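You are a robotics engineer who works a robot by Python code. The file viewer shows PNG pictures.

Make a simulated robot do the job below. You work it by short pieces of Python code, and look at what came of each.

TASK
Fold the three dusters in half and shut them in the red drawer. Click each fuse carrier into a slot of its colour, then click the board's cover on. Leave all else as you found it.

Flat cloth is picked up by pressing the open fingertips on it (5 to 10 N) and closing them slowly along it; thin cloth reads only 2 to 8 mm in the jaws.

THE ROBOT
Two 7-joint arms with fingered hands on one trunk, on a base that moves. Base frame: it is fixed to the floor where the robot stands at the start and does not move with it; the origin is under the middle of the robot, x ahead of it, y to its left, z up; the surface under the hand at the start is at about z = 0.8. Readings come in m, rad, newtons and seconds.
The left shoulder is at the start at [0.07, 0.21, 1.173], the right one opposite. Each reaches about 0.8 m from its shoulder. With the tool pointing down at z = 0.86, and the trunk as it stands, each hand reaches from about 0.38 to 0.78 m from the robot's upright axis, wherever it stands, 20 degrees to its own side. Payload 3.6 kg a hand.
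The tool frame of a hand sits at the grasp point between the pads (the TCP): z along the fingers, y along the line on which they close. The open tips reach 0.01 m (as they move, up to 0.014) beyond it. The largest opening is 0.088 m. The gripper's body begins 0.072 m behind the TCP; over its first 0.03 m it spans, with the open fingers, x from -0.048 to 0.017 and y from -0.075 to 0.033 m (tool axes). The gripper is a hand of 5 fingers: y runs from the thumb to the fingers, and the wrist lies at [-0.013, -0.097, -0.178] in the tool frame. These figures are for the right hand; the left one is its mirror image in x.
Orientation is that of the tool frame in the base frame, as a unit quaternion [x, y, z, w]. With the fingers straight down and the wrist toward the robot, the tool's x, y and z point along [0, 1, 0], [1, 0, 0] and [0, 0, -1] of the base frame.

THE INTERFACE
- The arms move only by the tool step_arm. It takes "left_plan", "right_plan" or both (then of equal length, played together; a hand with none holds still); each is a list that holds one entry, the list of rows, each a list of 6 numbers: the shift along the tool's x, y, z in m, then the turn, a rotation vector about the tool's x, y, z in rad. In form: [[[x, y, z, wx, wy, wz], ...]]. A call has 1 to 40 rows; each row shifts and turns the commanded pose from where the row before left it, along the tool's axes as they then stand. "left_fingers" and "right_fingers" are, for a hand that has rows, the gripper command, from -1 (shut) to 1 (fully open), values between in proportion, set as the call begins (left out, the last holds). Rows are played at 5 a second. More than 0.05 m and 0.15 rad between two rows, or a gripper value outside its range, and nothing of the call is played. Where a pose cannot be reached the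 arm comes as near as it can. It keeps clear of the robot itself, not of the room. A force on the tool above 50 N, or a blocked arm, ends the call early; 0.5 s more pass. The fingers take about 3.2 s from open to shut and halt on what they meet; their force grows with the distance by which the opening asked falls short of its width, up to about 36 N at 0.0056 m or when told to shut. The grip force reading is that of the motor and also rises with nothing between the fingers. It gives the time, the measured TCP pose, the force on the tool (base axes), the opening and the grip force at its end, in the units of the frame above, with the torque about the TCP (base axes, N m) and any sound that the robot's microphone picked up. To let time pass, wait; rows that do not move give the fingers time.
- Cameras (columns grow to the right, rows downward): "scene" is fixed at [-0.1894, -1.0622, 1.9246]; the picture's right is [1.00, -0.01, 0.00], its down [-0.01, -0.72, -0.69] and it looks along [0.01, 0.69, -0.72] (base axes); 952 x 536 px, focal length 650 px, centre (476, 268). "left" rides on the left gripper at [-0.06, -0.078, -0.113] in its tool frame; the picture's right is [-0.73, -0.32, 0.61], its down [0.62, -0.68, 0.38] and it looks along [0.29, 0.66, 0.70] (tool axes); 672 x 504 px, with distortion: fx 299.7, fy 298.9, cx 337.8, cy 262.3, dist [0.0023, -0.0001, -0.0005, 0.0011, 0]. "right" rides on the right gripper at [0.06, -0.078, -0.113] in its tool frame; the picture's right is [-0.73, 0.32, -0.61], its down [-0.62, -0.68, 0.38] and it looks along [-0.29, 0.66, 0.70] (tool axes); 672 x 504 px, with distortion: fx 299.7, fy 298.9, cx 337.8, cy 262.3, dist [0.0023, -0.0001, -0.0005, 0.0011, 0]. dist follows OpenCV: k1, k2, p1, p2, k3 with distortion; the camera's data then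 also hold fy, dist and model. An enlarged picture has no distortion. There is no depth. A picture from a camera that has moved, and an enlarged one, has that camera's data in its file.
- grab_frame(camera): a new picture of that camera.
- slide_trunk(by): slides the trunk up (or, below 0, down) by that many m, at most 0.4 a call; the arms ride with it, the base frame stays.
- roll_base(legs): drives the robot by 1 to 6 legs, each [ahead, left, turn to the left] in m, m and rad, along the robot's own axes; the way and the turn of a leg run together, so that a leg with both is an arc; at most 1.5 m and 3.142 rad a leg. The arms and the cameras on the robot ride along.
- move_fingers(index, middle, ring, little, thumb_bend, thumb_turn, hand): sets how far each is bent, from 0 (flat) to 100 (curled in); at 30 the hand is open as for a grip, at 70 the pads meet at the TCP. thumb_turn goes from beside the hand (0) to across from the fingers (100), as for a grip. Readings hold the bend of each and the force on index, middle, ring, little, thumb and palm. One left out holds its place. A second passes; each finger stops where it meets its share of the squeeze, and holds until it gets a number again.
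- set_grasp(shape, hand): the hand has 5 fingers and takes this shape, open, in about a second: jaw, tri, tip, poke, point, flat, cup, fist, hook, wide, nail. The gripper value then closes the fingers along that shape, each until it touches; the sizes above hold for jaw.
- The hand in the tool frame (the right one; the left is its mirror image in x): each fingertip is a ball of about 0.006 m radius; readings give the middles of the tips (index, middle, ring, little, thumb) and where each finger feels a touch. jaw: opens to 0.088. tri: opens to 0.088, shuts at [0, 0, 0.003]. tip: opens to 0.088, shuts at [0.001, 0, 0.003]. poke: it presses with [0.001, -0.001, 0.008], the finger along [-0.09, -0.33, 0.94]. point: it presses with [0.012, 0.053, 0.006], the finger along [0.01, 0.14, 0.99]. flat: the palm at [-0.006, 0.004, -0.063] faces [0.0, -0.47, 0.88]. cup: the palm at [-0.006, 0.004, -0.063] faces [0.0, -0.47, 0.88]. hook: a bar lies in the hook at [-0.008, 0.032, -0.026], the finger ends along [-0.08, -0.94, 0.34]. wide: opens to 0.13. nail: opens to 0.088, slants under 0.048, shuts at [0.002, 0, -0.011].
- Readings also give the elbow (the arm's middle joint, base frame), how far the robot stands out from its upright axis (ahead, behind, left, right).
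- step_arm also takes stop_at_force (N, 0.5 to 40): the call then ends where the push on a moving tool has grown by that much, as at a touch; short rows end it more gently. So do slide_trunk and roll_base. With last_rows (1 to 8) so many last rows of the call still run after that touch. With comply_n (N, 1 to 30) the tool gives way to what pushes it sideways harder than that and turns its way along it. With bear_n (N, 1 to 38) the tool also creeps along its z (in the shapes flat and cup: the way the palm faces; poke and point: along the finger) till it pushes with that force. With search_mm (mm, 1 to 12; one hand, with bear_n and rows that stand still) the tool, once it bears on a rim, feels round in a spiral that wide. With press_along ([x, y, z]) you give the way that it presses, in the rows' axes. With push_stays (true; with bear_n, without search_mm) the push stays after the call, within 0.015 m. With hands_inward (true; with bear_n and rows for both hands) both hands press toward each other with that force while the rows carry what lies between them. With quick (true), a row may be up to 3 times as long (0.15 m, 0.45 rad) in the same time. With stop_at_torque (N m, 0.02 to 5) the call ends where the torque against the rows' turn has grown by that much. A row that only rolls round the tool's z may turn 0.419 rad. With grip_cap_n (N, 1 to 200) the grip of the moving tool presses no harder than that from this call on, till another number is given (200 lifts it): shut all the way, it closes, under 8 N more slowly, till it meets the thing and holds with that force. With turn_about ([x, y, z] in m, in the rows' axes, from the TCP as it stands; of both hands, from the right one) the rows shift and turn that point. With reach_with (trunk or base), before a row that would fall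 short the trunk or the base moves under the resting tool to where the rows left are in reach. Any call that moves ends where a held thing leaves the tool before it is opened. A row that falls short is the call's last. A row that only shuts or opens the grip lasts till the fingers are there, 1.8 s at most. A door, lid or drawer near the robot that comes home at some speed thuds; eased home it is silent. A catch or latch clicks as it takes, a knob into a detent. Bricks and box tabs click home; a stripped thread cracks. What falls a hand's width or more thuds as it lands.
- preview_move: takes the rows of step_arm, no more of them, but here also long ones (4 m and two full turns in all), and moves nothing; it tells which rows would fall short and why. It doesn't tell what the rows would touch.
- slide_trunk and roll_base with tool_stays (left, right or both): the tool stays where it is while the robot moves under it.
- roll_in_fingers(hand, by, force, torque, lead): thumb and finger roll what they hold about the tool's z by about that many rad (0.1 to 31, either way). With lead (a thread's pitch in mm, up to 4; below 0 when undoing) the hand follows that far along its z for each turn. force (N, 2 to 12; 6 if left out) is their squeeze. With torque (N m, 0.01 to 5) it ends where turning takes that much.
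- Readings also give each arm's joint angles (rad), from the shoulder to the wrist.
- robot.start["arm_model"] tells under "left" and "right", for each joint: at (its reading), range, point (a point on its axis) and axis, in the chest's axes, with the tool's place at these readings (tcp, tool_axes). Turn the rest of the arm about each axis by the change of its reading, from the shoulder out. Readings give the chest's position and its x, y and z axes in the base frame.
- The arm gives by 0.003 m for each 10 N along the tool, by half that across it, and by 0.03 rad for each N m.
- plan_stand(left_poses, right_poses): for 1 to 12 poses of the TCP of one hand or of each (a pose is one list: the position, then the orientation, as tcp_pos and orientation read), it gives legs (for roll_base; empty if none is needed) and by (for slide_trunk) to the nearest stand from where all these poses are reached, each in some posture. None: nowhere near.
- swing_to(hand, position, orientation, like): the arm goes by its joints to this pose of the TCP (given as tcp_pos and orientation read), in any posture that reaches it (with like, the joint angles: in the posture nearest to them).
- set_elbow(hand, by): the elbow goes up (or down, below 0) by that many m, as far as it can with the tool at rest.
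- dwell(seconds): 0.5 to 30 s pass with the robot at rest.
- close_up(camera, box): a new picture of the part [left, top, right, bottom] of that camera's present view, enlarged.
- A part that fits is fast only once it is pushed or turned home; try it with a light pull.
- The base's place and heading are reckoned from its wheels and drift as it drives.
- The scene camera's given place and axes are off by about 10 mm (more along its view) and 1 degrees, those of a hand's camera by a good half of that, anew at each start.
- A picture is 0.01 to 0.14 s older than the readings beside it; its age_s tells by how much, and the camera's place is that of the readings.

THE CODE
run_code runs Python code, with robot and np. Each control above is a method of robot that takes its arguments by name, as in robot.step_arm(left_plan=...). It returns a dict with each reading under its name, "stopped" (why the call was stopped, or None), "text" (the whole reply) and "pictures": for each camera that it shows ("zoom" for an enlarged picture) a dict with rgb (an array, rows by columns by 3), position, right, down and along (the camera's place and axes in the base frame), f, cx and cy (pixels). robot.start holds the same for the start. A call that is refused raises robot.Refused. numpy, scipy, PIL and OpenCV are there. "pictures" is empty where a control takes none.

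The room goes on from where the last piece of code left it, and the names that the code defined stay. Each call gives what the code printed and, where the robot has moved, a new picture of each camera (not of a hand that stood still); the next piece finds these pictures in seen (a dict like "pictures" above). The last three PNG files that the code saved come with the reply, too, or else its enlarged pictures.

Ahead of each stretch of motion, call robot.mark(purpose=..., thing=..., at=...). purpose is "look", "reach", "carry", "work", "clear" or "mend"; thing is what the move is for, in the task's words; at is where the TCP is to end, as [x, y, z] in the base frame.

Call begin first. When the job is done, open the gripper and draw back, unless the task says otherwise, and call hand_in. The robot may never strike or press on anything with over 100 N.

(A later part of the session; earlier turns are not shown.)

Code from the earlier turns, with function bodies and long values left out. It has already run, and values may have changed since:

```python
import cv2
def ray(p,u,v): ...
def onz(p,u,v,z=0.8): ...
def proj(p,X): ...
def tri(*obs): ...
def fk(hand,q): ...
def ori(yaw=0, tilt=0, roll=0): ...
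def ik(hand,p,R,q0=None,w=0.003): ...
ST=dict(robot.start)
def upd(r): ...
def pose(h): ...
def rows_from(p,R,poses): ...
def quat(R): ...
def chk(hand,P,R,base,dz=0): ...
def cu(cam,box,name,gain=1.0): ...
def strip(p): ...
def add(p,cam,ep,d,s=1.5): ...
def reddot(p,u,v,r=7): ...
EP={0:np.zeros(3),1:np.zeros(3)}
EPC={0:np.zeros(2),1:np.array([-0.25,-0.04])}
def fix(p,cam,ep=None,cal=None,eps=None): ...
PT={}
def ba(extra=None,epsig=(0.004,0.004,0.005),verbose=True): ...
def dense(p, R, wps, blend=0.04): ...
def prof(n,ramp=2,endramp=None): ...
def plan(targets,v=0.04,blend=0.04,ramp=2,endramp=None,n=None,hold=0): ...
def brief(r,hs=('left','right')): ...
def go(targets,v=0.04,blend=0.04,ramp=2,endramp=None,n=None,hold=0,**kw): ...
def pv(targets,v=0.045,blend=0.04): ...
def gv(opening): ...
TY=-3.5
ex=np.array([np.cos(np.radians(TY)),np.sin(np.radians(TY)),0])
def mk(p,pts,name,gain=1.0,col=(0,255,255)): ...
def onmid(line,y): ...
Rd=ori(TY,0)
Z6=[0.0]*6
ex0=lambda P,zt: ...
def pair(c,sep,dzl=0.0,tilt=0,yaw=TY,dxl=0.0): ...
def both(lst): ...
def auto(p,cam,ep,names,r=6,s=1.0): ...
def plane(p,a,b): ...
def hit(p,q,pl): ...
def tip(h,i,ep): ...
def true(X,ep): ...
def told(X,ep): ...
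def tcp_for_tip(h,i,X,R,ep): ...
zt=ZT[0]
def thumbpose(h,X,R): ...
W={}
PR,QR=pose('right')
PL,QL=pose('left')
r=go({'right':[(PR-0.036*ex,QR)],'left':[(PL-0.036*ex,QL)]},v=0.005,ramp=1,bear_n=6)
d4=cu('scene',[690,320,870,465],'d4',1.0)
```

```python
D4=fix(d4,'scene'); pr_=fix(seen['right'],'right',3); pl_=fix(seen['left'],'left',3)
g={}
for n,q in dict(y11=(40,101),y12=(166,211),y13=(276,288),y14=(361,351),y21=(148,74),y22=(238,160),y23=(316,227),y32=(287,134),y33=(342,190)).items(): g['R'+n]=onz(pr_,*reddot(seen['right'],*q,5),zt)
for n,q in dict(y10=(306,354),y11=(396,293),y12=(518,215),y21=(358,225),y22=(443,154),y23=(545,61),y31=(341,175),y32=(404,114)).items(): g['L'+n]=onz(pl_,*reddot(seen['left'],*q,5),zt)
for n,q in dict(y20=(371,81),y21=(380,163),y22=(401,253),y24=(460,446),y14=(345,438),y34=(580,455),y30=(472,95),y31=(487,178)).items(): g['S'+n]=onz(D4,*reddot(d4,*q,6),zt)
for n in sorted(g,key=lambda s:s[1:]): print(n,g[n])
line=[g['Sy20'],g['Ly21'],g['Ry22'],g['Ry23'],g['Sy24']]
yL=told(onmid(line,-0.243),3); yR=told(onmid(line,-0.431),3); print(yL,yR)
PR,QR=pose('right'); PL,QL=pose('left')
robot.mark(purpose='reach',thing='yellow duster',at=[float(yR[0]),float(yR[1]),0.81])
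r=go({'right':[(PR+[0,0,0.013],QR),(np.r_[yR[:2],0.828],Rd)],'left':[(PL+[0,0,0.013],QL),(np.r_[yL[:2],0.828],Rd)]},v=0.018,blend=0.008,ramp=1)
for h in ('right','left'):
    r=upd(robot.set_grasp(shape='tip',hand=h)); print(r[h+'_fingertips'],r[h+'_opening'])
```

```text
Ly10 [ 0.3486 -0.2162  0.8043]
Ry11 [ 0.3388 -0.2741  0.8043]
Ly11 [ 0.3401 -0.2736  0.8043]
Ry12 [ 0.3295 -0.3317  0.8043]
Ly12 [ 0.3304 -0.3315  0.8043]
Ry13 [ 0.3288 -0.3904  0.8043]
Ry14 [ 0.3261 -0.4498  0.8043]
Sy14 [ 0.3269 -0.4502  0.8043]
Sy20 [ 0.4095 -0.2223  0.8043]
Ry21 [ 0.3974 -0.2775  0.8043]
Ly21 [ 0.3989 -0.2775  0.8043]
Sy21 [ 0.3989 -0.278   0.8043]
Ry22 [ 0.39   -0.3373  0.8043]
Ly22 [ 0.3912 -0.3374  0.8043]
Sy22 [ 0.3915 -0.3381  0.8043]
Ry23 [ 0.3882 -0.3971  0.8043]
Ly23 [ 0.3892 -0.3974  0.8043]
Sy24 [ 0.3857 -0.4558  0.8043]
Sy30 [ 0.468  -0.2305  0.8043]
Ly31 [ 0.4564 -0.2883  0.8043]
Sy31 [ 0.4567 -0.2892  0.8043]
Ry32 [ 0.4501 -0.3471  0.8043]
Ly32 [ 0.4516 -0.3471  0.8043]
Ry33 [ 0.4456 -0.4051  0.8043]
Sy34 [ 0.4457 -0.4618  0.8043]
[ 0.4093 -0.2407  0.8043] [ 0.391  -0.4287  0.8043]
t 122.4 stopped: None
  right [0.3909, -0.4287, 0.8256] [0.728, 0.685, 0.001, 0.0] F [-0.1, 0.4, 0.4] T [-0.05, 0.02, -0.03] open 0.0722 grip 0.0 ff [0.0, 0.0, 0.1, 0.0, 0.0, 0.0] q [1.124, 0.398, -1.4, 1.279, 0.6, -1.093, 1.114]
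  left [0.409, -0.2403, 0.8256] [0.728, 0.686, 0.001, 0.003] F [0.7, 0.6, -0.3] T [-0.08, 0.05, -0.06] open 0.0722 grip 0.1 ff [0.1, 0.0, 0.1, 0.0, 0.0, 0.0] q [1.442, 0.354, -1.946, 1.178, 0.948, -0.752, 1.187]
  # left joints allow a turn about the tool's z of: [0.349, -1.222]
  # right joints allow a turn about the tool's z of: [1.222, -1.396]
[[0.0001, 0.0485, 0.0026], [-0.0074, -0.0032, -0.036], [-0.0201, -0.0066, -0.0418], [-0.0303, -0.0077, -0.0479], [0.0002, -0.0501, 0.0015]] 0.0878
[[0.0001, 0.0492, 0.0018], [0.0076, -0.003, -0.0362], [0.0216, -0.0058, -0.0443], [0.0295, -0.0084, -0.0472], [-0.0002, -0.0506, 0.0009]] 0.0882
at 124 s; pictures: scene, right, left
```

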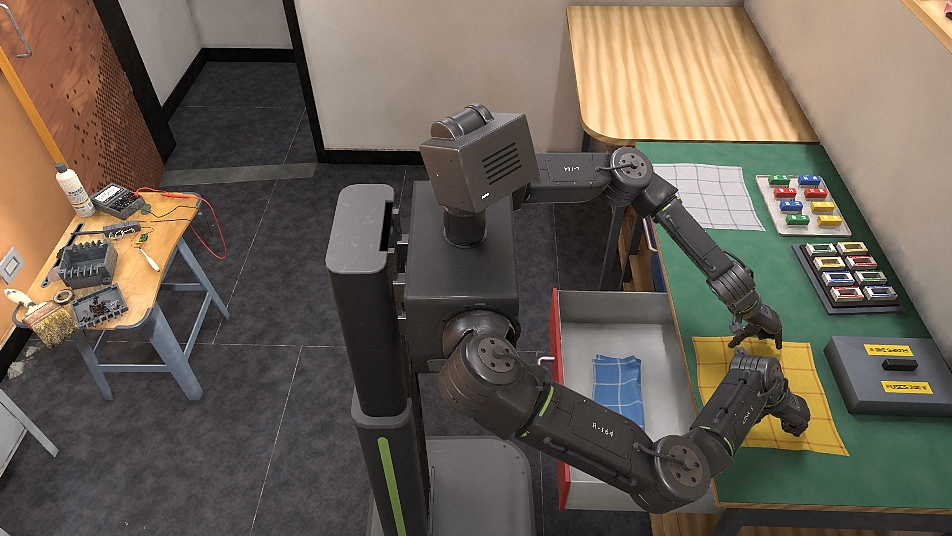

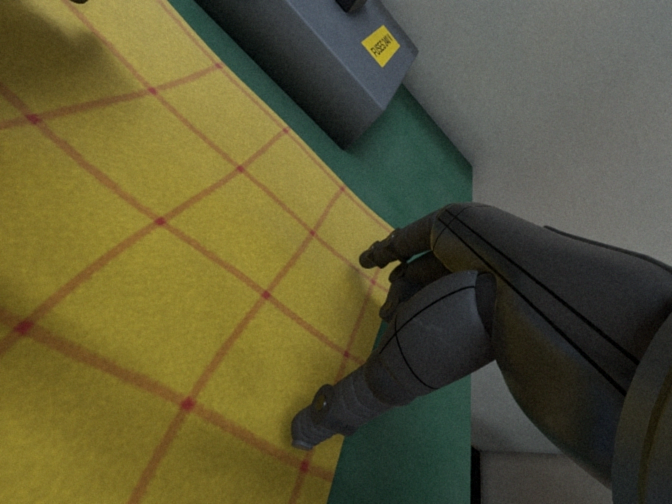

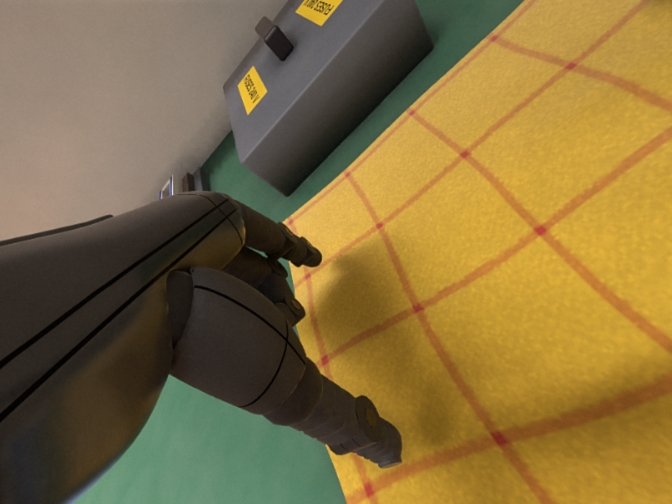

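```python
r=go({'right':[(np.r_[yR[:2],0.8125],Rd)],'left':[(np.r_[yL[:2],0.8125],Rd)]},v=0.004,ramp=0,endramp=1,left_fingers=gv(0.072),right_fingers=gv(0.072)); print(r['left_fingertips'],r['right_fingertips'])
robot.mark(purpose='work',thing='yellow duster',at=[float(yR[0]),float(yR[1]),0.81])
r=upd(robot.step_arm(right_plan=[[Z6]*6],left_plan=[[Z6]*6],bear_n=10)); brief(r); print(r['left_fingertips'],r['right_fingertips'])
r=upd(robot.step_arm(right_plan=[[Z6]*10],left_plan=[[Z6]*10],bear_n=10,grip_cap_n=7.8,right_fingers=-1,left_fingers=-1)); brief(r); print(r['left_fingertips'],r['right_fingertips'])
d3=cu('scene',[690,320,870,465],'d3',1.0)
```

```text
t 125.8 stopped: None
  right [0.3908, -0.4288, 0.812] [0.728, 0.685, 0.002, 0.001] F [0.8, 0.8, 0.8] T [-0.09, 0.15, -0.03] open 0.0737 grip 0.0 ff [0.0, 0.0, 0.1, 0.1, 0.0, 0.1] q [1.103, 0.386, -1.403, 1.25, 0.579, -1.066, 1.117]
  left [0.4092, -0.2408, 0.8132] [0.728, 0.686, 0.0, -0.002] F [1.3, 0.1, 0.2] T [-0.03, -0.02, 0.0] open 0.035 grip 0.0 ff [0.0, 0.1, 0.1, 0.0, 0.0, 0.0] q [1.415, 0.333, -1.948, 1.134, 0.949, -0.742, 1.171]
  # left joints allow a turn about the tool's z of: [0.349, -1.047]
  # right joints allow a turn about the tool's z of: [1.222, -1.396]
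[[-0.0002, 0.0252, 0.0059], [0.0068, -0.0032, -0.043], [0.0216, -0.0058, -0.049], [0.0305, -0.0067, -0.0534], [0.0001, -0.026, 0.0044]] [[-0.0007, 0.0382, 0.0044], [-0.0067, -0.0035, -0.0406], [-0.0205, -0.0065, -0.0462], [-0.0307, -0.0072, -0.0525], [0.0005, -0.0416, 0.0034]]
t 127.8 stopped: None
  left [0.4094, -0.2402, 0.8097] [0.728, 0.685, 0.001, -0.002] F [0.5, -0.4, 9.3] T [-0.04, 0.07, -0.08] open 0.0703 grip 0.0 ff [0.0, 0.0, 0.0, 0.1, 0.0, 0.0] q [1.401, 0.325, -1.943, 1.107, 0.955, -0.73, 1.154]
  right [0.3914, -0.4287, 0.8088] [0.729, 0.685, 0.002, -0.001] F [1.3, 0.8, 10.2] T [-0.07, 0.29, -0.06] open 0.0714 grip 0.1 ff [0.1, 0.0, 0.0, 0.1, 0.0, 0.1] q [1.098, 0.372, -1.401, 1.218, 0.583, -1.051, 1.108]
  # left_mean force: [0.52, -0.07, 8.38]
  # right_mean force: [1.31, 0.83, 7.81]
  # left joints allow a turn about the tool's z of: [0.349, -1.047]
  # right joints allow a turn about the tool's z of: [1.047, -1.396]
[[-0.0005, 0.0408, 0.003], [0.0071, -0.0034, -0.0392], [0.0208, -0.0059, -0.0473], [0.0313, -0.0066, -0.0517], [-0.0008, -0.0421, 0.0024]] [[0.0002, 0.0423, 0.0026], [-0.0067, -0.0035, -0.0406], [-0.0202, -0.0062, -0.0462], [-0.03, -0.0072, -0.0526], [-0.0003, -0.0431, 0.0022]]
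t 131.6 stopped: None
  left [0.4107, -0.2403, 0.8098] [0.728, 0.686, 0.004, 0.001] F [5.5, -0.3, 7.1] T [-0.06, -0.19, -0.03] open 0.0293 grip 8.1 ff [0.0, 0.0, 0.0, 0.0, 0.0, 0.1] q [1.398, 0.323, -1.939, 1.107, 0.937, -0.728, 1.166]
  right [0.3892, -0.428, 0.8091] [0.728, 0.685, -0.003, -0.002] F [-6.0, 1.1, 10.4] T [-0.02, 0.36, -0.01] open 0.0198 grip 8.4 ff [0.0, 0.1, 0.1, 0.0, 0.0, 0.0] q [1.1, 0.372, -1.4, 1.222, 0.59, -1.063, 1.101]
  # left_mean force: [2.26, 0.1, 9.51]
  # right_mean force: [-2.59, 0.76, 10.62]
  # left joints allow a turn about the tool's z of: [0.349, -1.047]
  # right joints allow a turn about the tool's z of: [1.047, -1.396]
[[0.0002, 0.0193, 0.0021], [0.0074, -0.0024, -0.0491], [0.0214, -0.0043, -0.055], [0.0317, -0.0045, -0.0597], [-0.0005, -0.0113, 0.0004]] [[0.0024, 0.0036, -0.0004], [-0.0075, -0.0022, -0.0488], [-0.0237, -0.0038, -0.0551], [-0.0306, -0.0046, -0.0588], [-0.0004, -0.019, 0.0013]]
at 132 s; pictures: scene, right, left, d3.png
```

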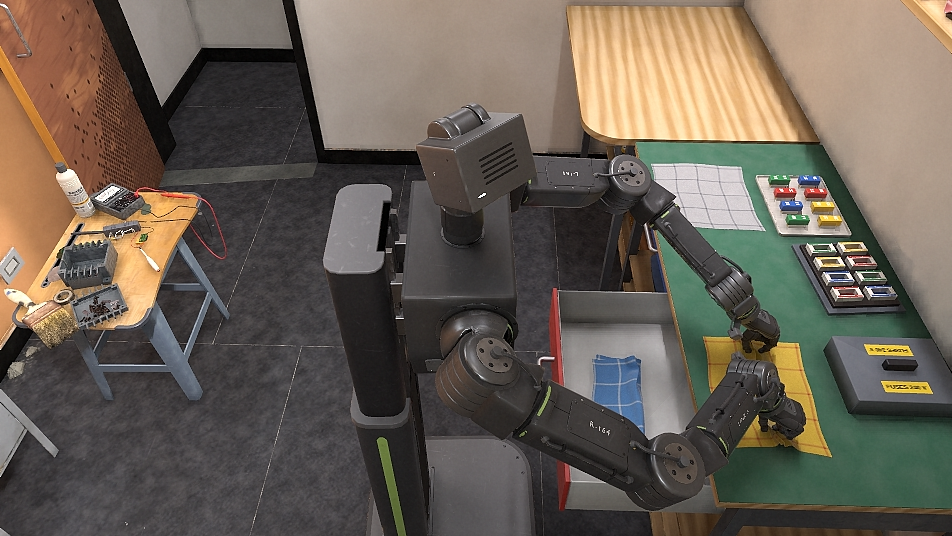

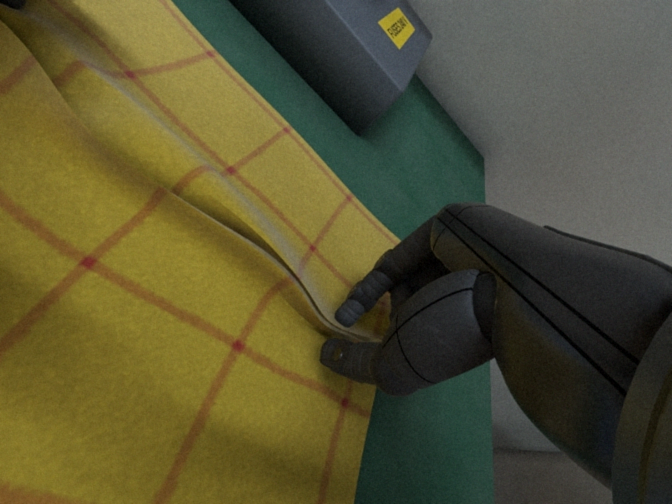

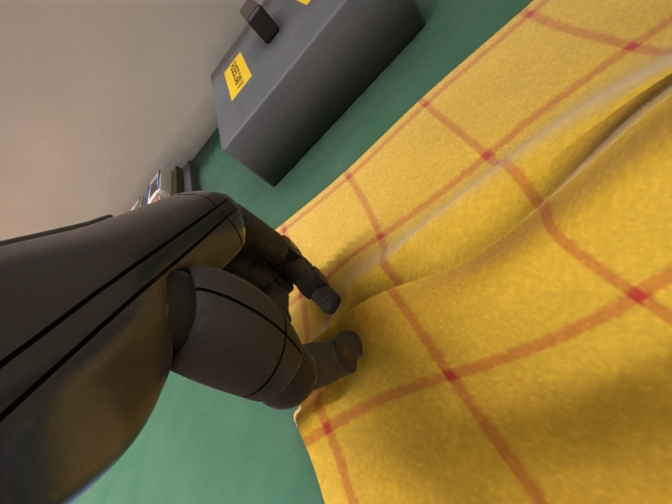

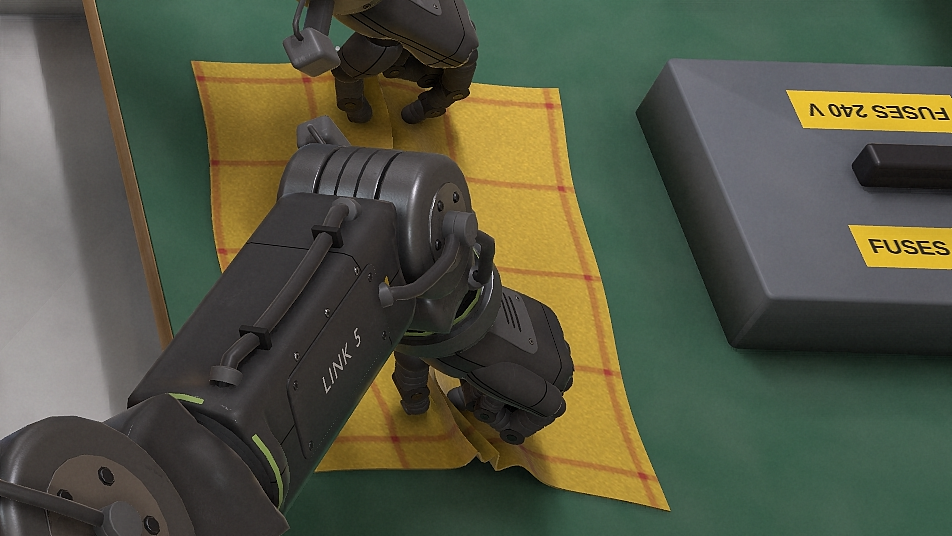

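```python
pr_=fix(seen['right'],'right',3); pl_=fix(seen['left'],'left',3); D3=fix(d3,'scene')
g2={}
for n,q in dict(y12=(89,262),y13=(238,345),y14=(345,402),y31=(130,75),y32=(230,171),y33=(313,248)).items(): g2['R'+n]=onz(pr_,*reddot(seen['right'],*q,5),zt)
for n,q in dict(y10=(327,428),y11=(449,375),y12=(638,295),y31=(381,236),y32=(488,156),y33=(632,46)).items(): g2['L'+n]=onz(pl_,*reddot(seen['left'],*q,5),zt)
for n,q in dict(y14=(395,438),y44=(644,476),y43=(608,373),y40=(548,106),y41=(561,188)).items(): g2['S'+n]=onz(D3,*reddot(d3,*q,6),zt)
for n in sorted(g2,key=lambda s:s[1:]): print(n,g2[n],g2[n]-g[n] if n in g else '')
for h in ('left','right'): print(h,true(pose(h)[0],3),[tip(h,i,3) for i in (0,4)])
d4=cu('scene',[755,415,815,460],'d4',1.1)
d1=cu('right',[240,220,460,440],'d1',1.7)
d2=cu('left',[230,220,450,440],'d2',1.2)
```

```text
Ly10 [ 0.3734 -0.2173  0.8043] [ 0.0248 -0.0012  0.    ]
Ly11 [ 0.3621 -0.2754  0.8043] [ 0.022  -0.0018  0.    ]
Ry12 [ 0.3511 -0.3334  0.8043] [ 0.0216 -0.0017  0.    ]
Ly12 [ 0.3509 -0.333   0.8043] [ 0.0204 -0.0015  0.    ]
Ry13 [ 0.3518 -0.3922  0.8043] [ 0.023  -0.0018  0.    ]
Ry14 [ 0.3529 -0.4511  0.8043] [ 0.0269 -0.0012  0.    ]
Sy14 [ 0.3529 -0.4512  0.8043] [ 0.026 -0.001  0.   ]
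Ry31 [ 0.4351 -0.2865  0.8043] 
Ly31 [ 0.4348 -0.2865  0.8043] [-0.0216  0.0017  0.    ]
Ry32 [ 0.4272 -0.3453  0.8043] [-0.0229  0.0018  0.    ]
Ly32 [ 0.4266 -0.3453  0.8043] [-0.025   0.0018  0.    ]
Ry33 [ 0.419  -0.4036  0.8043] [-0.0266  0.0015  0.    ]
Ly33 [ 0.4183 -0.4032  0.8043] 
Sy40 [ 0.51   -0.2388  0.8043] 
Sy41 [ 0.496  -0.2967  0.8043] 
Sy43 [ 0.4779 -0.414   0.8043] 
Sy44 [ 0.4734 -0.4743  0.8043] 
left [ 0.4069 -0.2426  0.8098] [array([ 0.4262, -0.2436,  0.8078]), array([ 0.3956, -0.2424,  0.8093])]
right [ 0.3849 -0.4303  0.8091] [array([ 0.3887, -0.4281,  0.8095]), array([ 0.3659, -0.4295,  0.8079])]
at 133 s; pictures: d4.png, d1.png, d2.png
```

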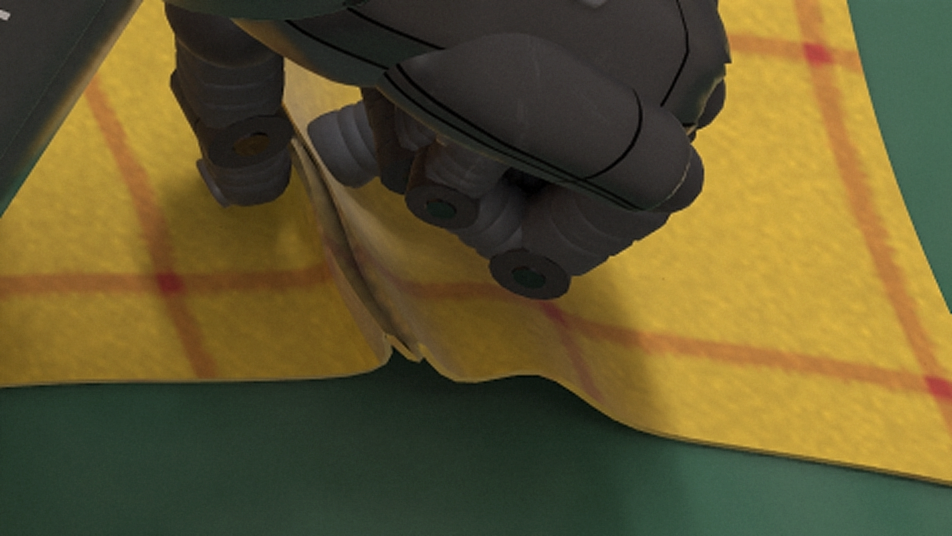

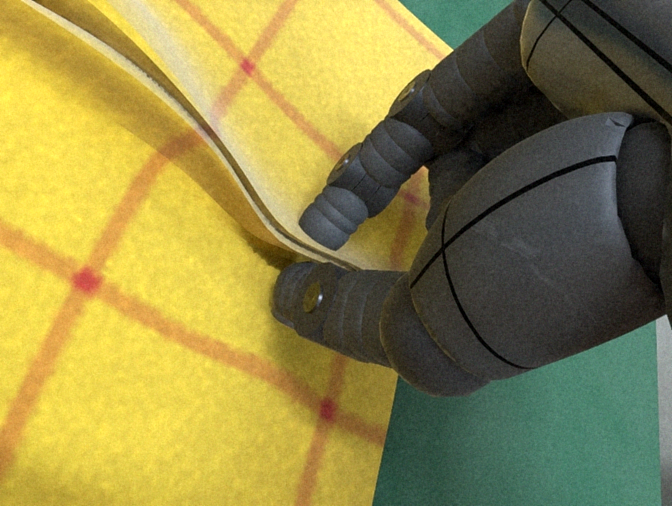

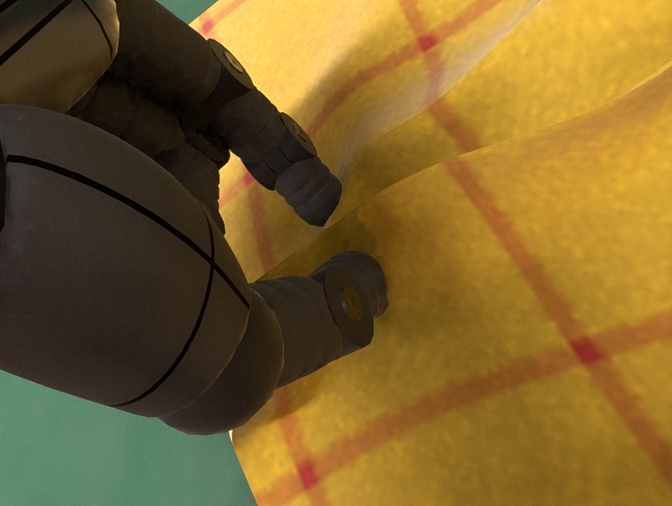

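```python
r=upd(robot.step_arm(right_plan=[[Z6]*4],left_plan=[[Z6]*4],bear_n=7,grip_cap_n=13,right_fingers=-1,left_fingers=-1)); brief(r); print(r['left_fingertips'],r['right_fingertips'])
d4=cu('scene',[755,415,815,460],'d4',1.1)
d1=cu('right',[240,220,460,440],'d1',1.7)
d2=cu('left',[230,220,450,440],'d2',1.4)
```

```text
t 134.0 stopped: None
  left [0.4092, -0.2401, 0.81] [0.728, 0.686, 0.002, -0.002] F [1.4, -0.1, 8.9] T [0.0, 0.13, -0.02] open 0.0133 grip 13.4 ff [0.0, 0.0, 0.0, 0.1, 0.0, 0.1] q [1.4, 0.328, -1.939, 1.114, 0.946, -0.733, 1.161]
  right [0.3906, -0.4278, 0.8095] [0.729, 0.685, -0.001, 0.001] F [-0.7, 1.1, 6.2] T [-0.01, 0.12, -0.02] open 0.0068 grip 12.7 ff [0.0, 0.0, 0.0, 0.1, 0.1, 0.0] q [1.098, 0.372, -1.4, 1.223, 0.581, -1.061, 1.107]
  # left_mean force: [1.73, -0.06, 8.6]
  # right_mean force: [-2.1, 0.92, 7.33]
  # left joints allow a turn about the tool's z of: [0.349, -1.047]
  # right joints allow a turn about the tool's z of: [1.047, -1.396]
[[-0.0007, 0.0079, 0.0024], [0.0074, -0.0024, -0.0491], [0.0214, -0.0043, -0.055], [0.0317, -0.0045, -0.0597], [-0.0009, -0.0082, 0.0015]] [[0.0022, 0.0005, 0.0011], [-0.0075, -0.0022, -0.0488], [-0.0237, -0.0038, -0.0551], [-0.0306, -0.0046, -0.0588], [-0.0006, -0.0105, 0.0019]]
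at 135 s; pictures: scene, right, left, d4.png, d1.png, d2.png
```

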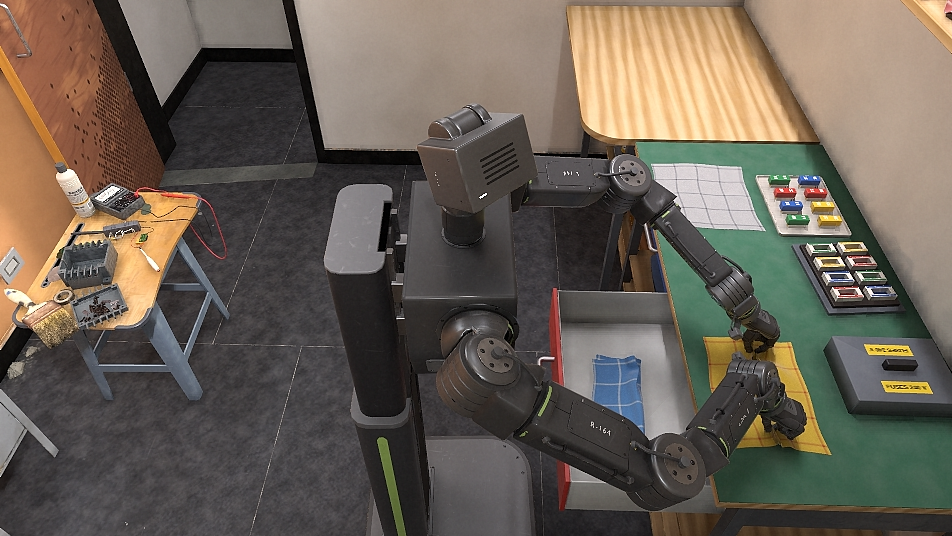

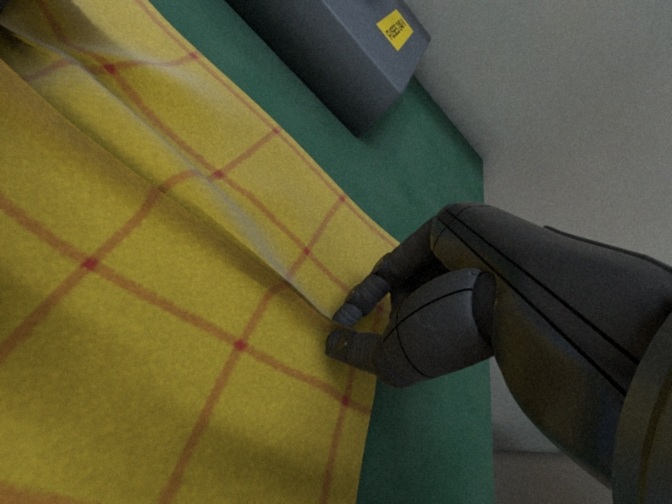

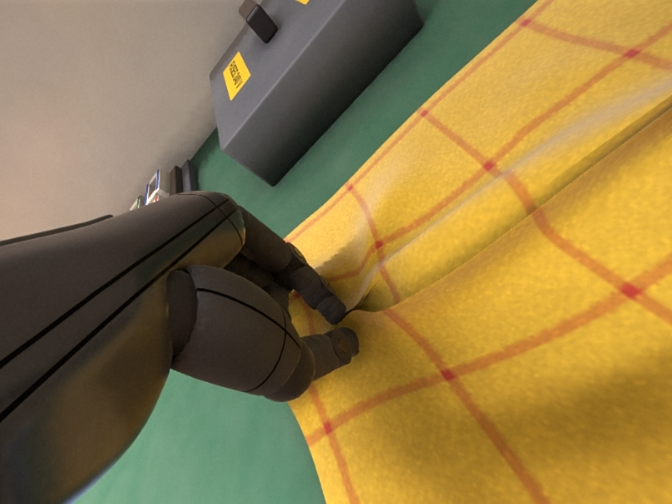

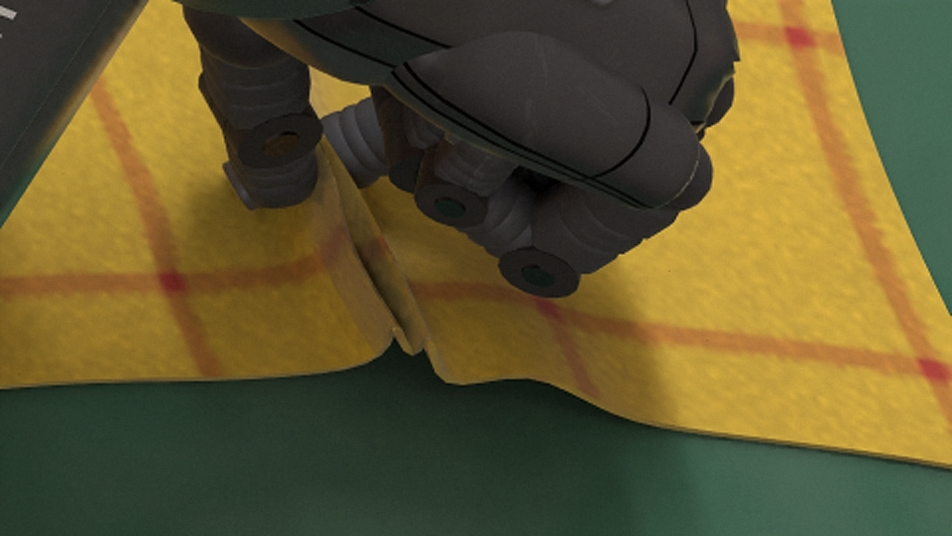

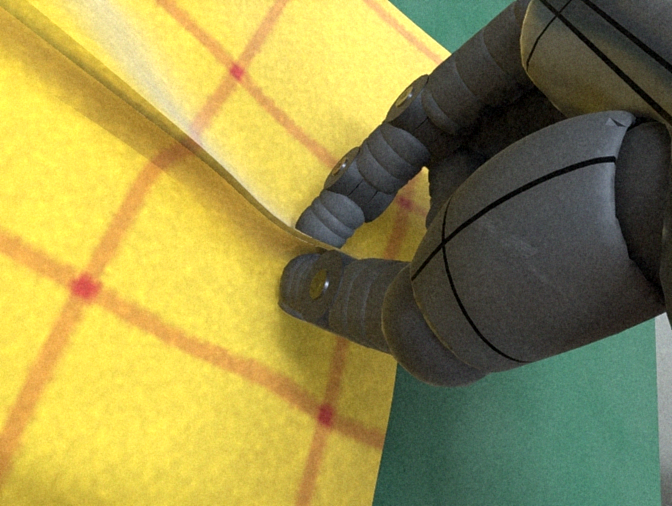

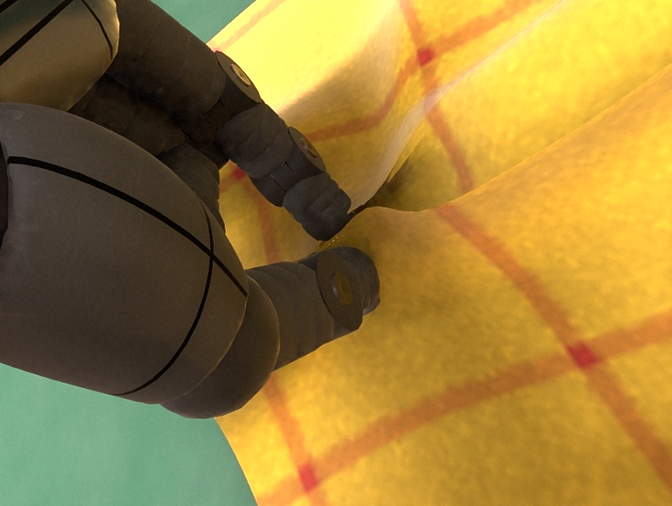

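```python
r=upd(robot.step_arm(right_plan=[[Z6]*4],left_plan=[[Z6]*4],bear_n=3,grip_cap_n=16,right_fingers=-1,left_fingers=-1)); brief(r); print(r['left_fingertips'],r['right_fingertips'])
PR,QR=pose('right'); PL,QL=pose('left')
r=go({'right':[(PR+[0,0.001,0.035],QR)],'left':[(PL+[-0.002,-0.001,0.035],QL)]},v=0.008,ramp=1); print(r['left_fingertips'],r['right_fingertips'])
d4=cu('scene',[735,390,835,460],'d4',1.1)
d1=cu('right',[200,200,460,440],'d1',1.7)
d2=cu('left',[230,200,490,440],'d2',1.4)
```

```text
t 136.0 stopped: None
  left [0.4093, -0.2408, 0.8108] [0.728, 0.685, 0.001, -0.002] F [1.0, -1.6, 4.6] T [-0.01, 0.06, -0.01] open 0.008 grip 16.1 ff [0.0, 0.1, 0.0, 0.1, 0.0, 0.0] q [1.403, 0.33, -1.937, 1.122, 0.946, -0.737, 1.162]
  right [0.3913, -0.4283, 0.8108] [0.729, 0.685, -0.001, 0.001] F [0.3, 1.7, 3.5] T [-0.05, 0.1, -0.06] open 0.0019 grip 16.3 ff [0.0, 0.0, 0.0, 0.0, 0.0, 0.0] q [1.1, 0.374, -1.398, 1.23, 0.581, -1.066, 1.108]
  # left_mean force: [1.33, -1.77, 5.48]
  # right_mean force: [0.23, 1.83, 5.01]
  # left joints allow a turn about the tool's z of: [0.349, -1.047]
  # right joints allow a turn about the tool's z of: [1.047, -1.396]
[[-0.0006, 0.0055, 0.0022], [0.0074, -0.0024, -0.0491], [0.0214, -0.0043, -0.055], [0.0317, -0.0045, -0.0597], [-0.0001, -0.0081, 0.001]] [[0.0018, 0.0002, 0.0023], [-0.0075, -0.0022, -0.0488], [-0.0237, -0.0038, -0.0551], [-0.0306, -0.0046, -0.0588], [-0.0003, -0.0102, 0.0029]]
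t 137.8 stopped: None
  right [0.3912, -0.4274, 0.8443] [0.728, 0.685, -0.002, 0.001] F [0.4, 0.4, 0.4] T [-0.04, 0.08, -0.02] open 0.0011 grip 16.0 ff [0.1, 0.0, 0.0, 0.0, 0.0, 0.0] q [1.14, 0.401, -1.368, 1.309, 0.614, -1.145, 1.091]
  left [0.4068, -0.2414, 0.8436] [0.728, 0.686, 0.001, -0.003] F [0.9, 0.3, -0.7] T [-0.05, 0.06, -0.05] open 0.0072 grip 16.1 ff [0.0, 0.0, 0.1, 0.1, 0.1, 0.0] q [1.463, 0.374, -1.911, 1.218, 0.965, -0.808, 1.157]
  # left joints allow a turn about the tool's z of: [0.349, -1.222]
  # right joints allow a turn about the tool's z of: [1.222, -1.571]
[[-0.0015, 0.0046, 0.0025], [0.0074, -0.0024, -0.0491], [0.0214, -0.0043, -0.055], [0.0317, -0.0045, -0.0597], [0.0014, -0.0081, 0.0016]] [[0.0018, 0.0002, 0.0023], [-0.0075, -0.0022, -0.0488], [-0.0237, -0.0038, -0.0551], [-0.0306, -0.0046, -0.0588], [-0.0003, -0.0102, 0.0029]]
at 138 s; pictures: scene, right, left, d4.png, d1.png, d2.png
```

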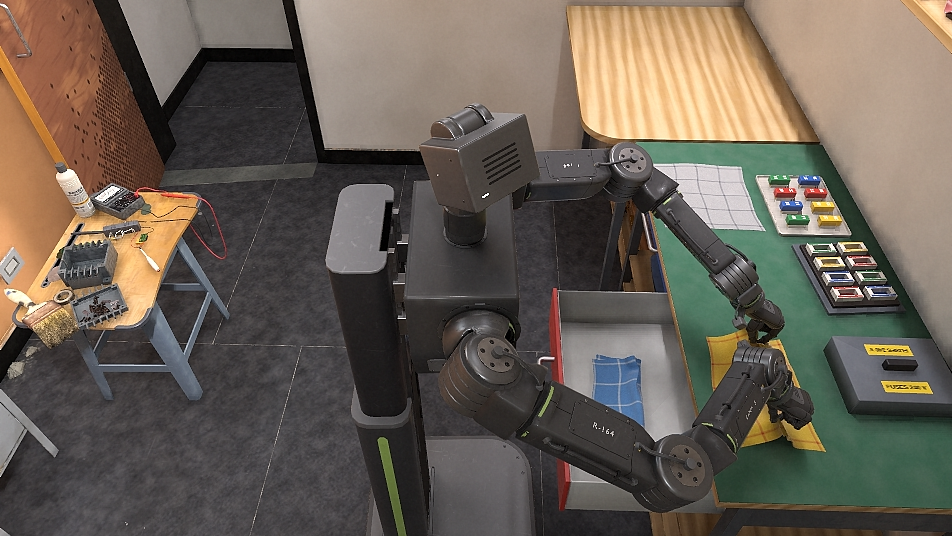

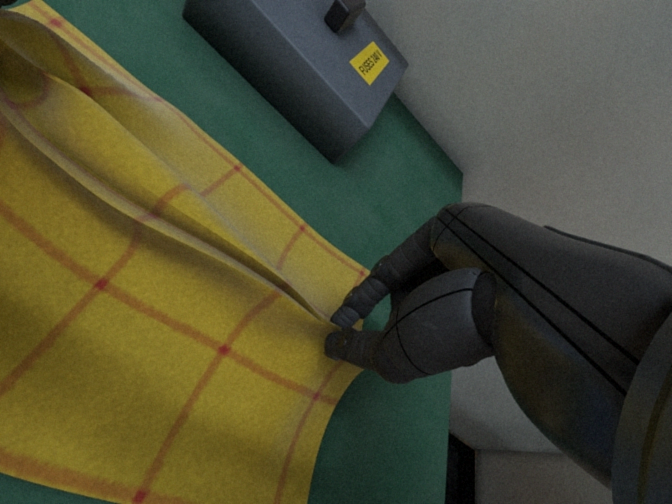

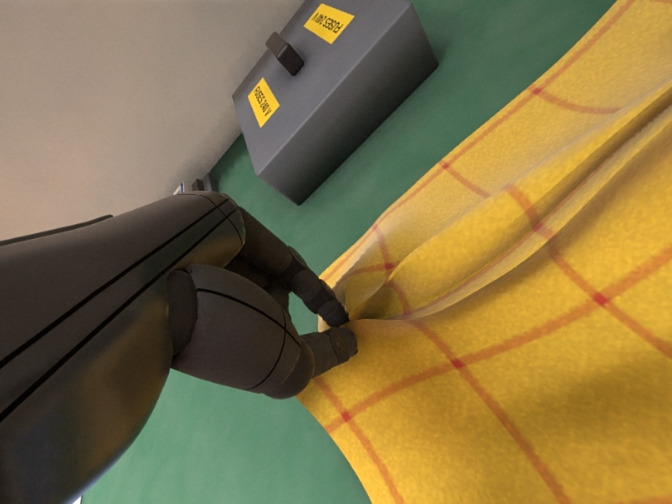

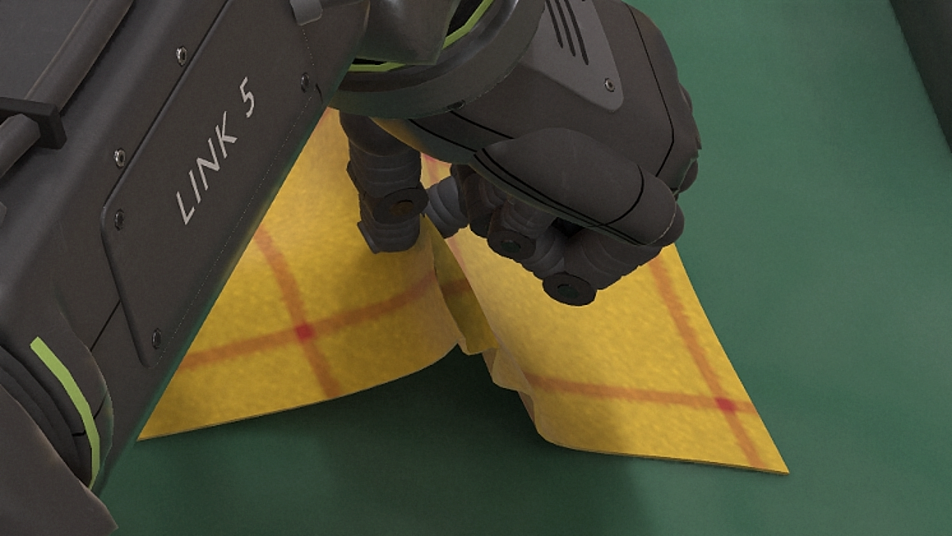

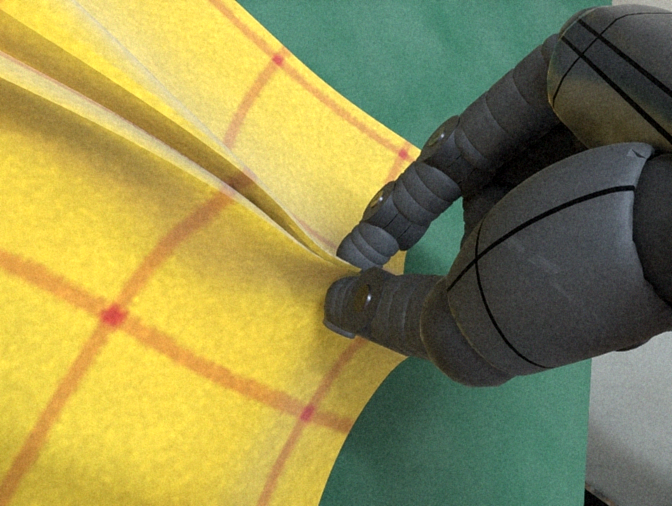

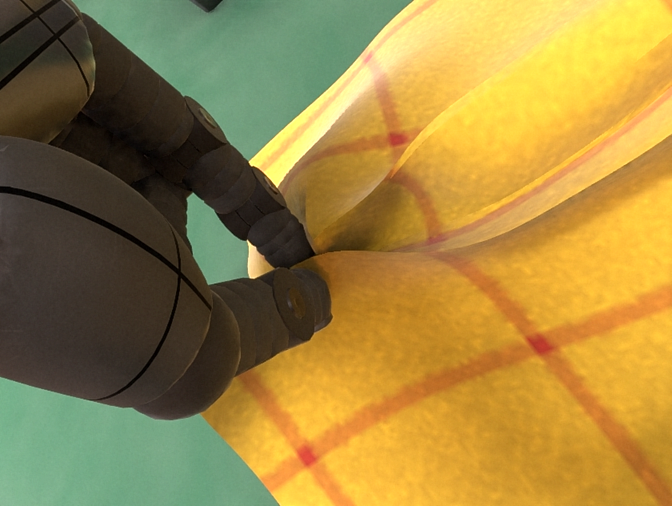

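```python
robot.mark(purpose='work',thing='yellow duster',at=[0.385,-0.427,0.935])
r=go(both([pair([0.392,-0.3345,0.935],0.185,0,0)]),v=0.018,ramp=1)
d4=cu('scene',[720,330,840,440],'d4',1.2)
```

```text
t 139.9 stopped: None
  left [0.3975, -0.242, 0.9349] [0.728, 0.686, 0.001, -0.003] F [1.0, 0.0, -0.7] T [-0.03, 0.06, -0.02] open 0.0072 grip 15.9 ff [0.0, 0.0, 0.0, 0.0, 0.1, 0.1] q [1.646, 0.449, -1.883, 1.396, 1.091, -0.948, 1.126]
  right [0.3865, -0.4271, 0.9349] [0.728, 0.685, 0.002, -0.002] F [0.3, 1.0, -0.1] T [-0.1, 0.05, -0.05] open 0.0011 grip 16.0 ff [0.0, 0.0, 0.0, 0.1, 0.0, 0.1] q [1.344, 0.468, -1.419, 1.454, 0.792, -1.272, 1.115]
  # left joints allow a turn about the tool's z of: [1.396, -1.222]
  # right joints allow a turn about the tool's z of: [1.222, -1.745]
at 140 s; pictures: scene, right, left, d4.png
```

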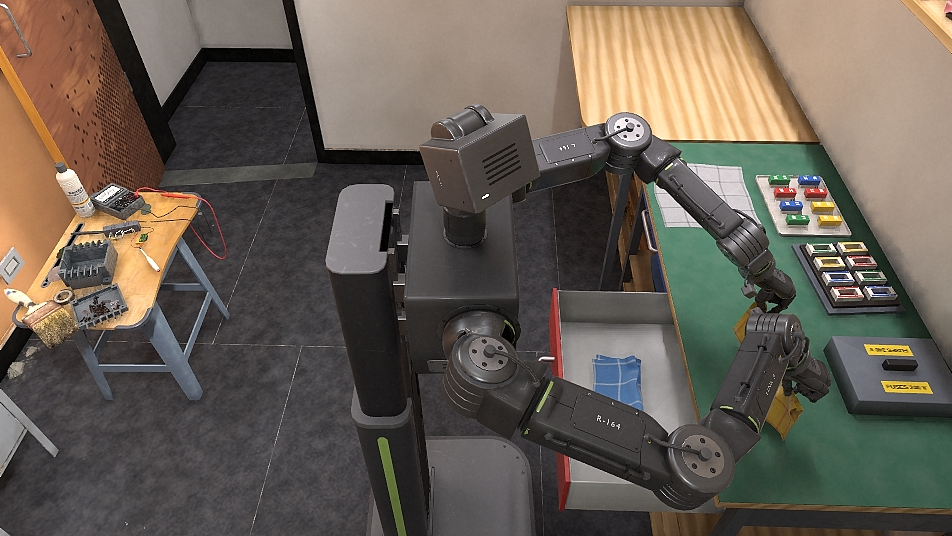

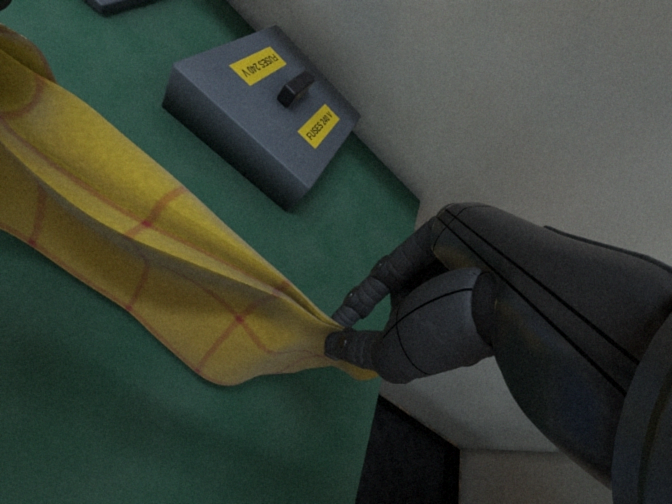

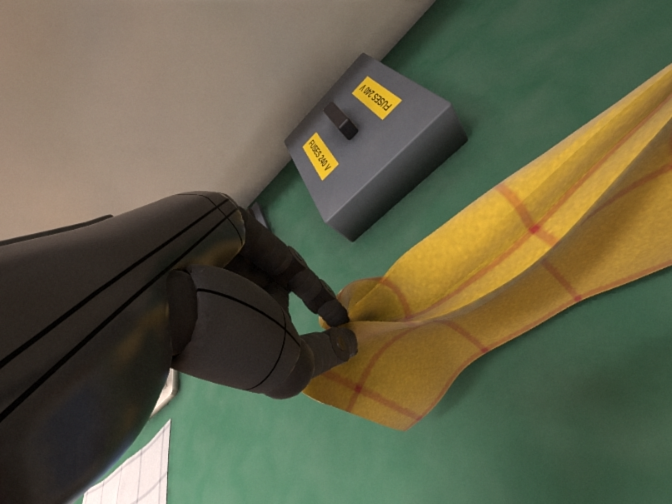

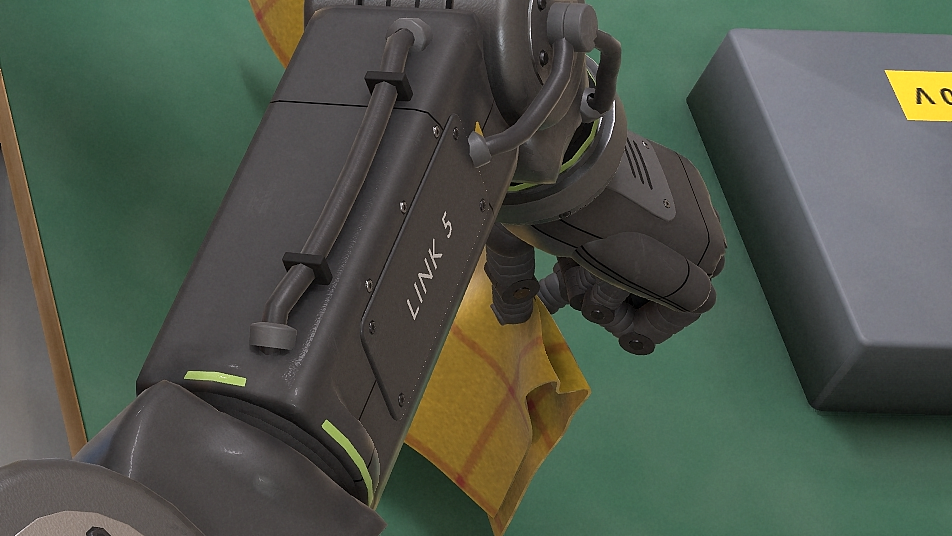

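```python
robot.mark(purpose='carry',thing='yellow duster',at=[0.18,-0.37,0.68])
r=upd(robot.roll_base(legs=[[-0.16,0.058,0.0]])); brief(r); print(r['robot x, y, heading'])
EP[4]=EP[3].copy(); EPC[4]=np.array(r['robot x, y, heading'][:2])
d4=cu('scene',[600,290,760,440],'d4',1.2)
```

```text
t 143.2 stopped: None
  left [0.2366, -0.1842, 0.9354] [0.727, 0.686, 0.003, -0.001] F [0.9, 0.1, 0.0] T [-0.02, 0.08, -0.03] open 0.0072 grip 16.2 ff [0.0, 0.0, 0.0, 0.0, 0.0, 0.1] q [1.648, 0.452, -1.883, 1.401, 1.079, -0.946, 1.134]
  right [0.2256, -0.3692, 0.9351] [0.728, 0.686, 0.002, -0.002] F [0.5, 0.7, 0.1] T [-0.06, 0.09, -0.03] open 0.0011 grip 15.7 ff [0.0, 0.1, 0.0, 0.0, 0.0, 0.0] q [1.344, 0.468, -1.421, 1.456, 0.794, -1.271, 1.117]
[-0.4155, -0.2779, -0.003]
at 144 s; pictures: scene, right, left, d4.png
```

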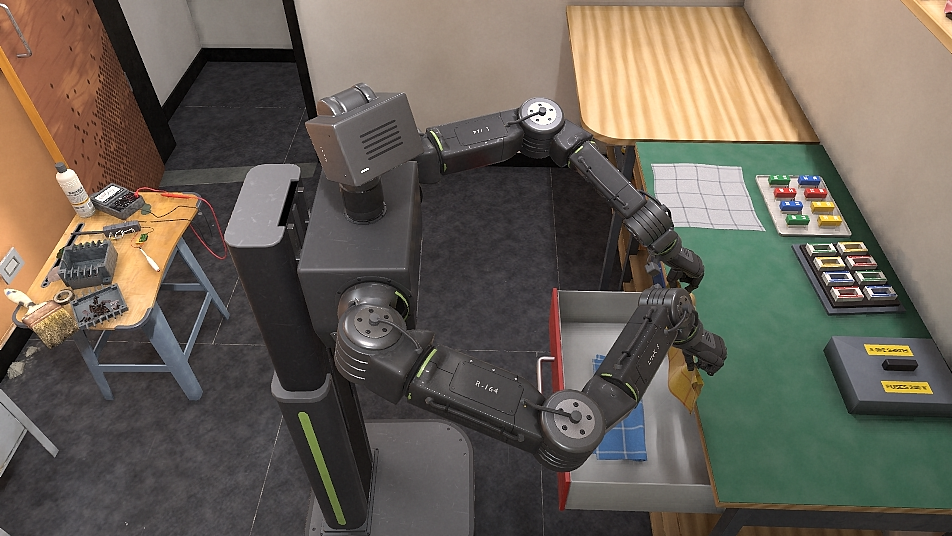

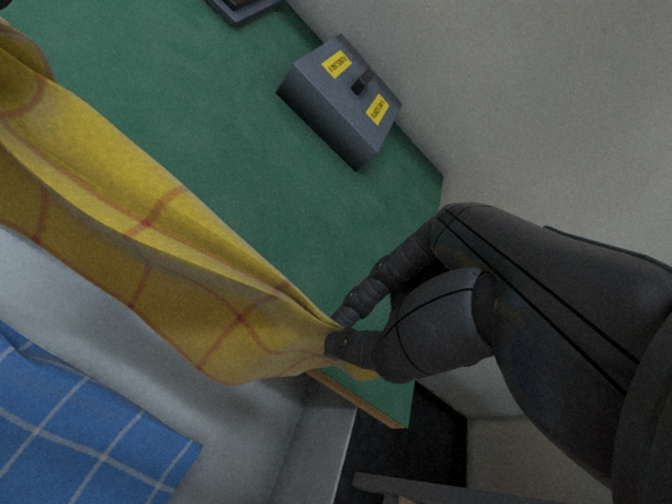

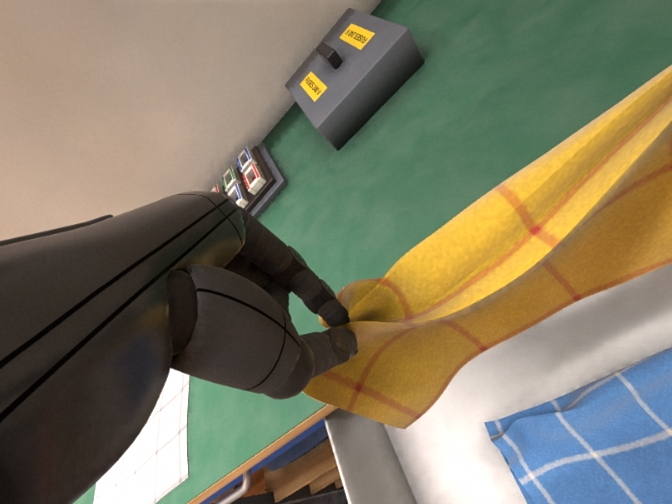

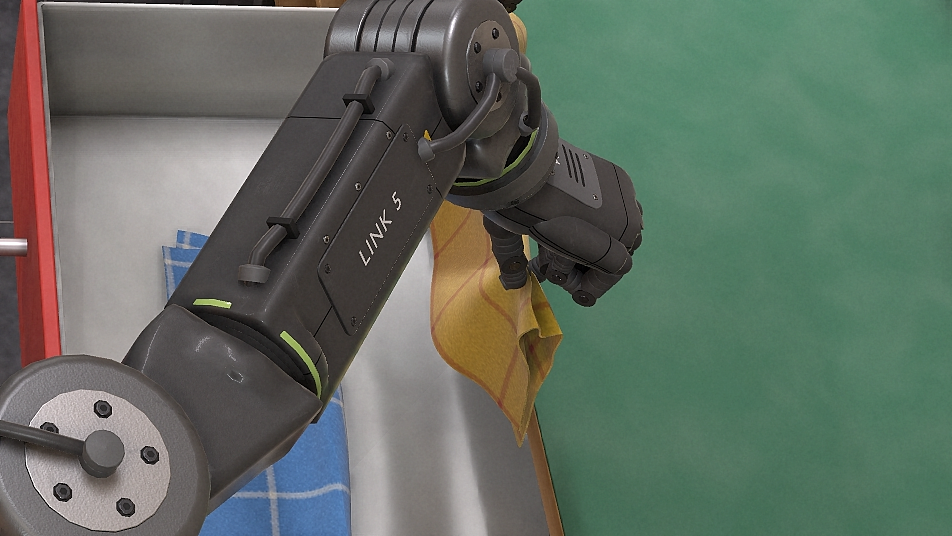

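```python
R8,L8=seen['right'],seen['left']
ba(extra=ex0,verbose=False)
def labelcorners(p,cam,ep,names,s=0.7):
    q=fix(p,cam,ep); im=p['rgb'].astype(np.float32); g=cv2.GaussianBlur(im[...,0]+im[...,1]-2*im[...,2],(0,0),0.6)
    return {n:proj(q,PT[n]).round(1) for n in names}
print(labelcorners(L8,'left',4,['cLnl','cLfl','cRnr','cRfr','Gnr','Pnr']), labelcorners(R8,'right',4,['cLnl','cLfl','cRnr','cRfr','Pnr']))
W=[pair(told([0.125,-0.275,0.87],4),0.185,0,3),pair(told([0.08,-0.275,0.785],4),0.185,0,5),pair(told([0.085,-0.275,0.762],4),0.185,0,5),pair(told([0.125,-0.277,0.75],4),0.185,0,4)]
r=go(both(W),v=0.02,blend=0.03,endramp=3)
d4=cu('scene',[550,320,690,470],'d4',1.2)
```

```text
{'cLnl': array([317.3, 100.5]), 'cLfl': array([301.9,  82.9]), 'cRnr': array([378.5,  31.2]), 'cRfr': array([354.1,  21.5]), 'Gnr': array([188.7, 477.3]), 'Pnr': array([286. , 180.1])} {'cLnl': array([322.3,  66.9]), 'cLfl': array([341.6,  52.2]), 'cRnr': array([378.7, 128.2]), 'cRfr': array([390.1, 107.9]), 'Pnr': array([236.3,  24.6])}
t 148.5 stopped: None
  left [0.1312, -0.1852, 0.7497] [0.729, 0.684, 0.024, 0.028] F [0.5, 0.9, -0.6] T [-0.14, 0.01, -0.06] open 0.0072 grip 16.0 ff [0.0, 0.0, 0.1, 0.0, 0.0, 0.0] q [1.278, 0.508, -2.012, 1.62, 0.363, -0.929, 1.714]
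  right [0.1193, -0.3694, 0.7499] [0.727, 0.686, 0.025, 0.027] F [-0.1, 0.7, 1.0] T [-0.09, 0.07, -0.05] open 0.0011 grip 16.2 ff [0.0, 0.0, 0.1, 0.0, 0.0, 0.0] q [1.127, 0.527, -1.815, 1.658, 0.316, -1.117, 1.682]
  # left joints allow a turn about the tool's z of: [2.269, -1.92]
  # right joints allow a turn about the tool's z of: [1.92, -1.222]
at 149 s; pictures: scene, right, left, d4.png
```

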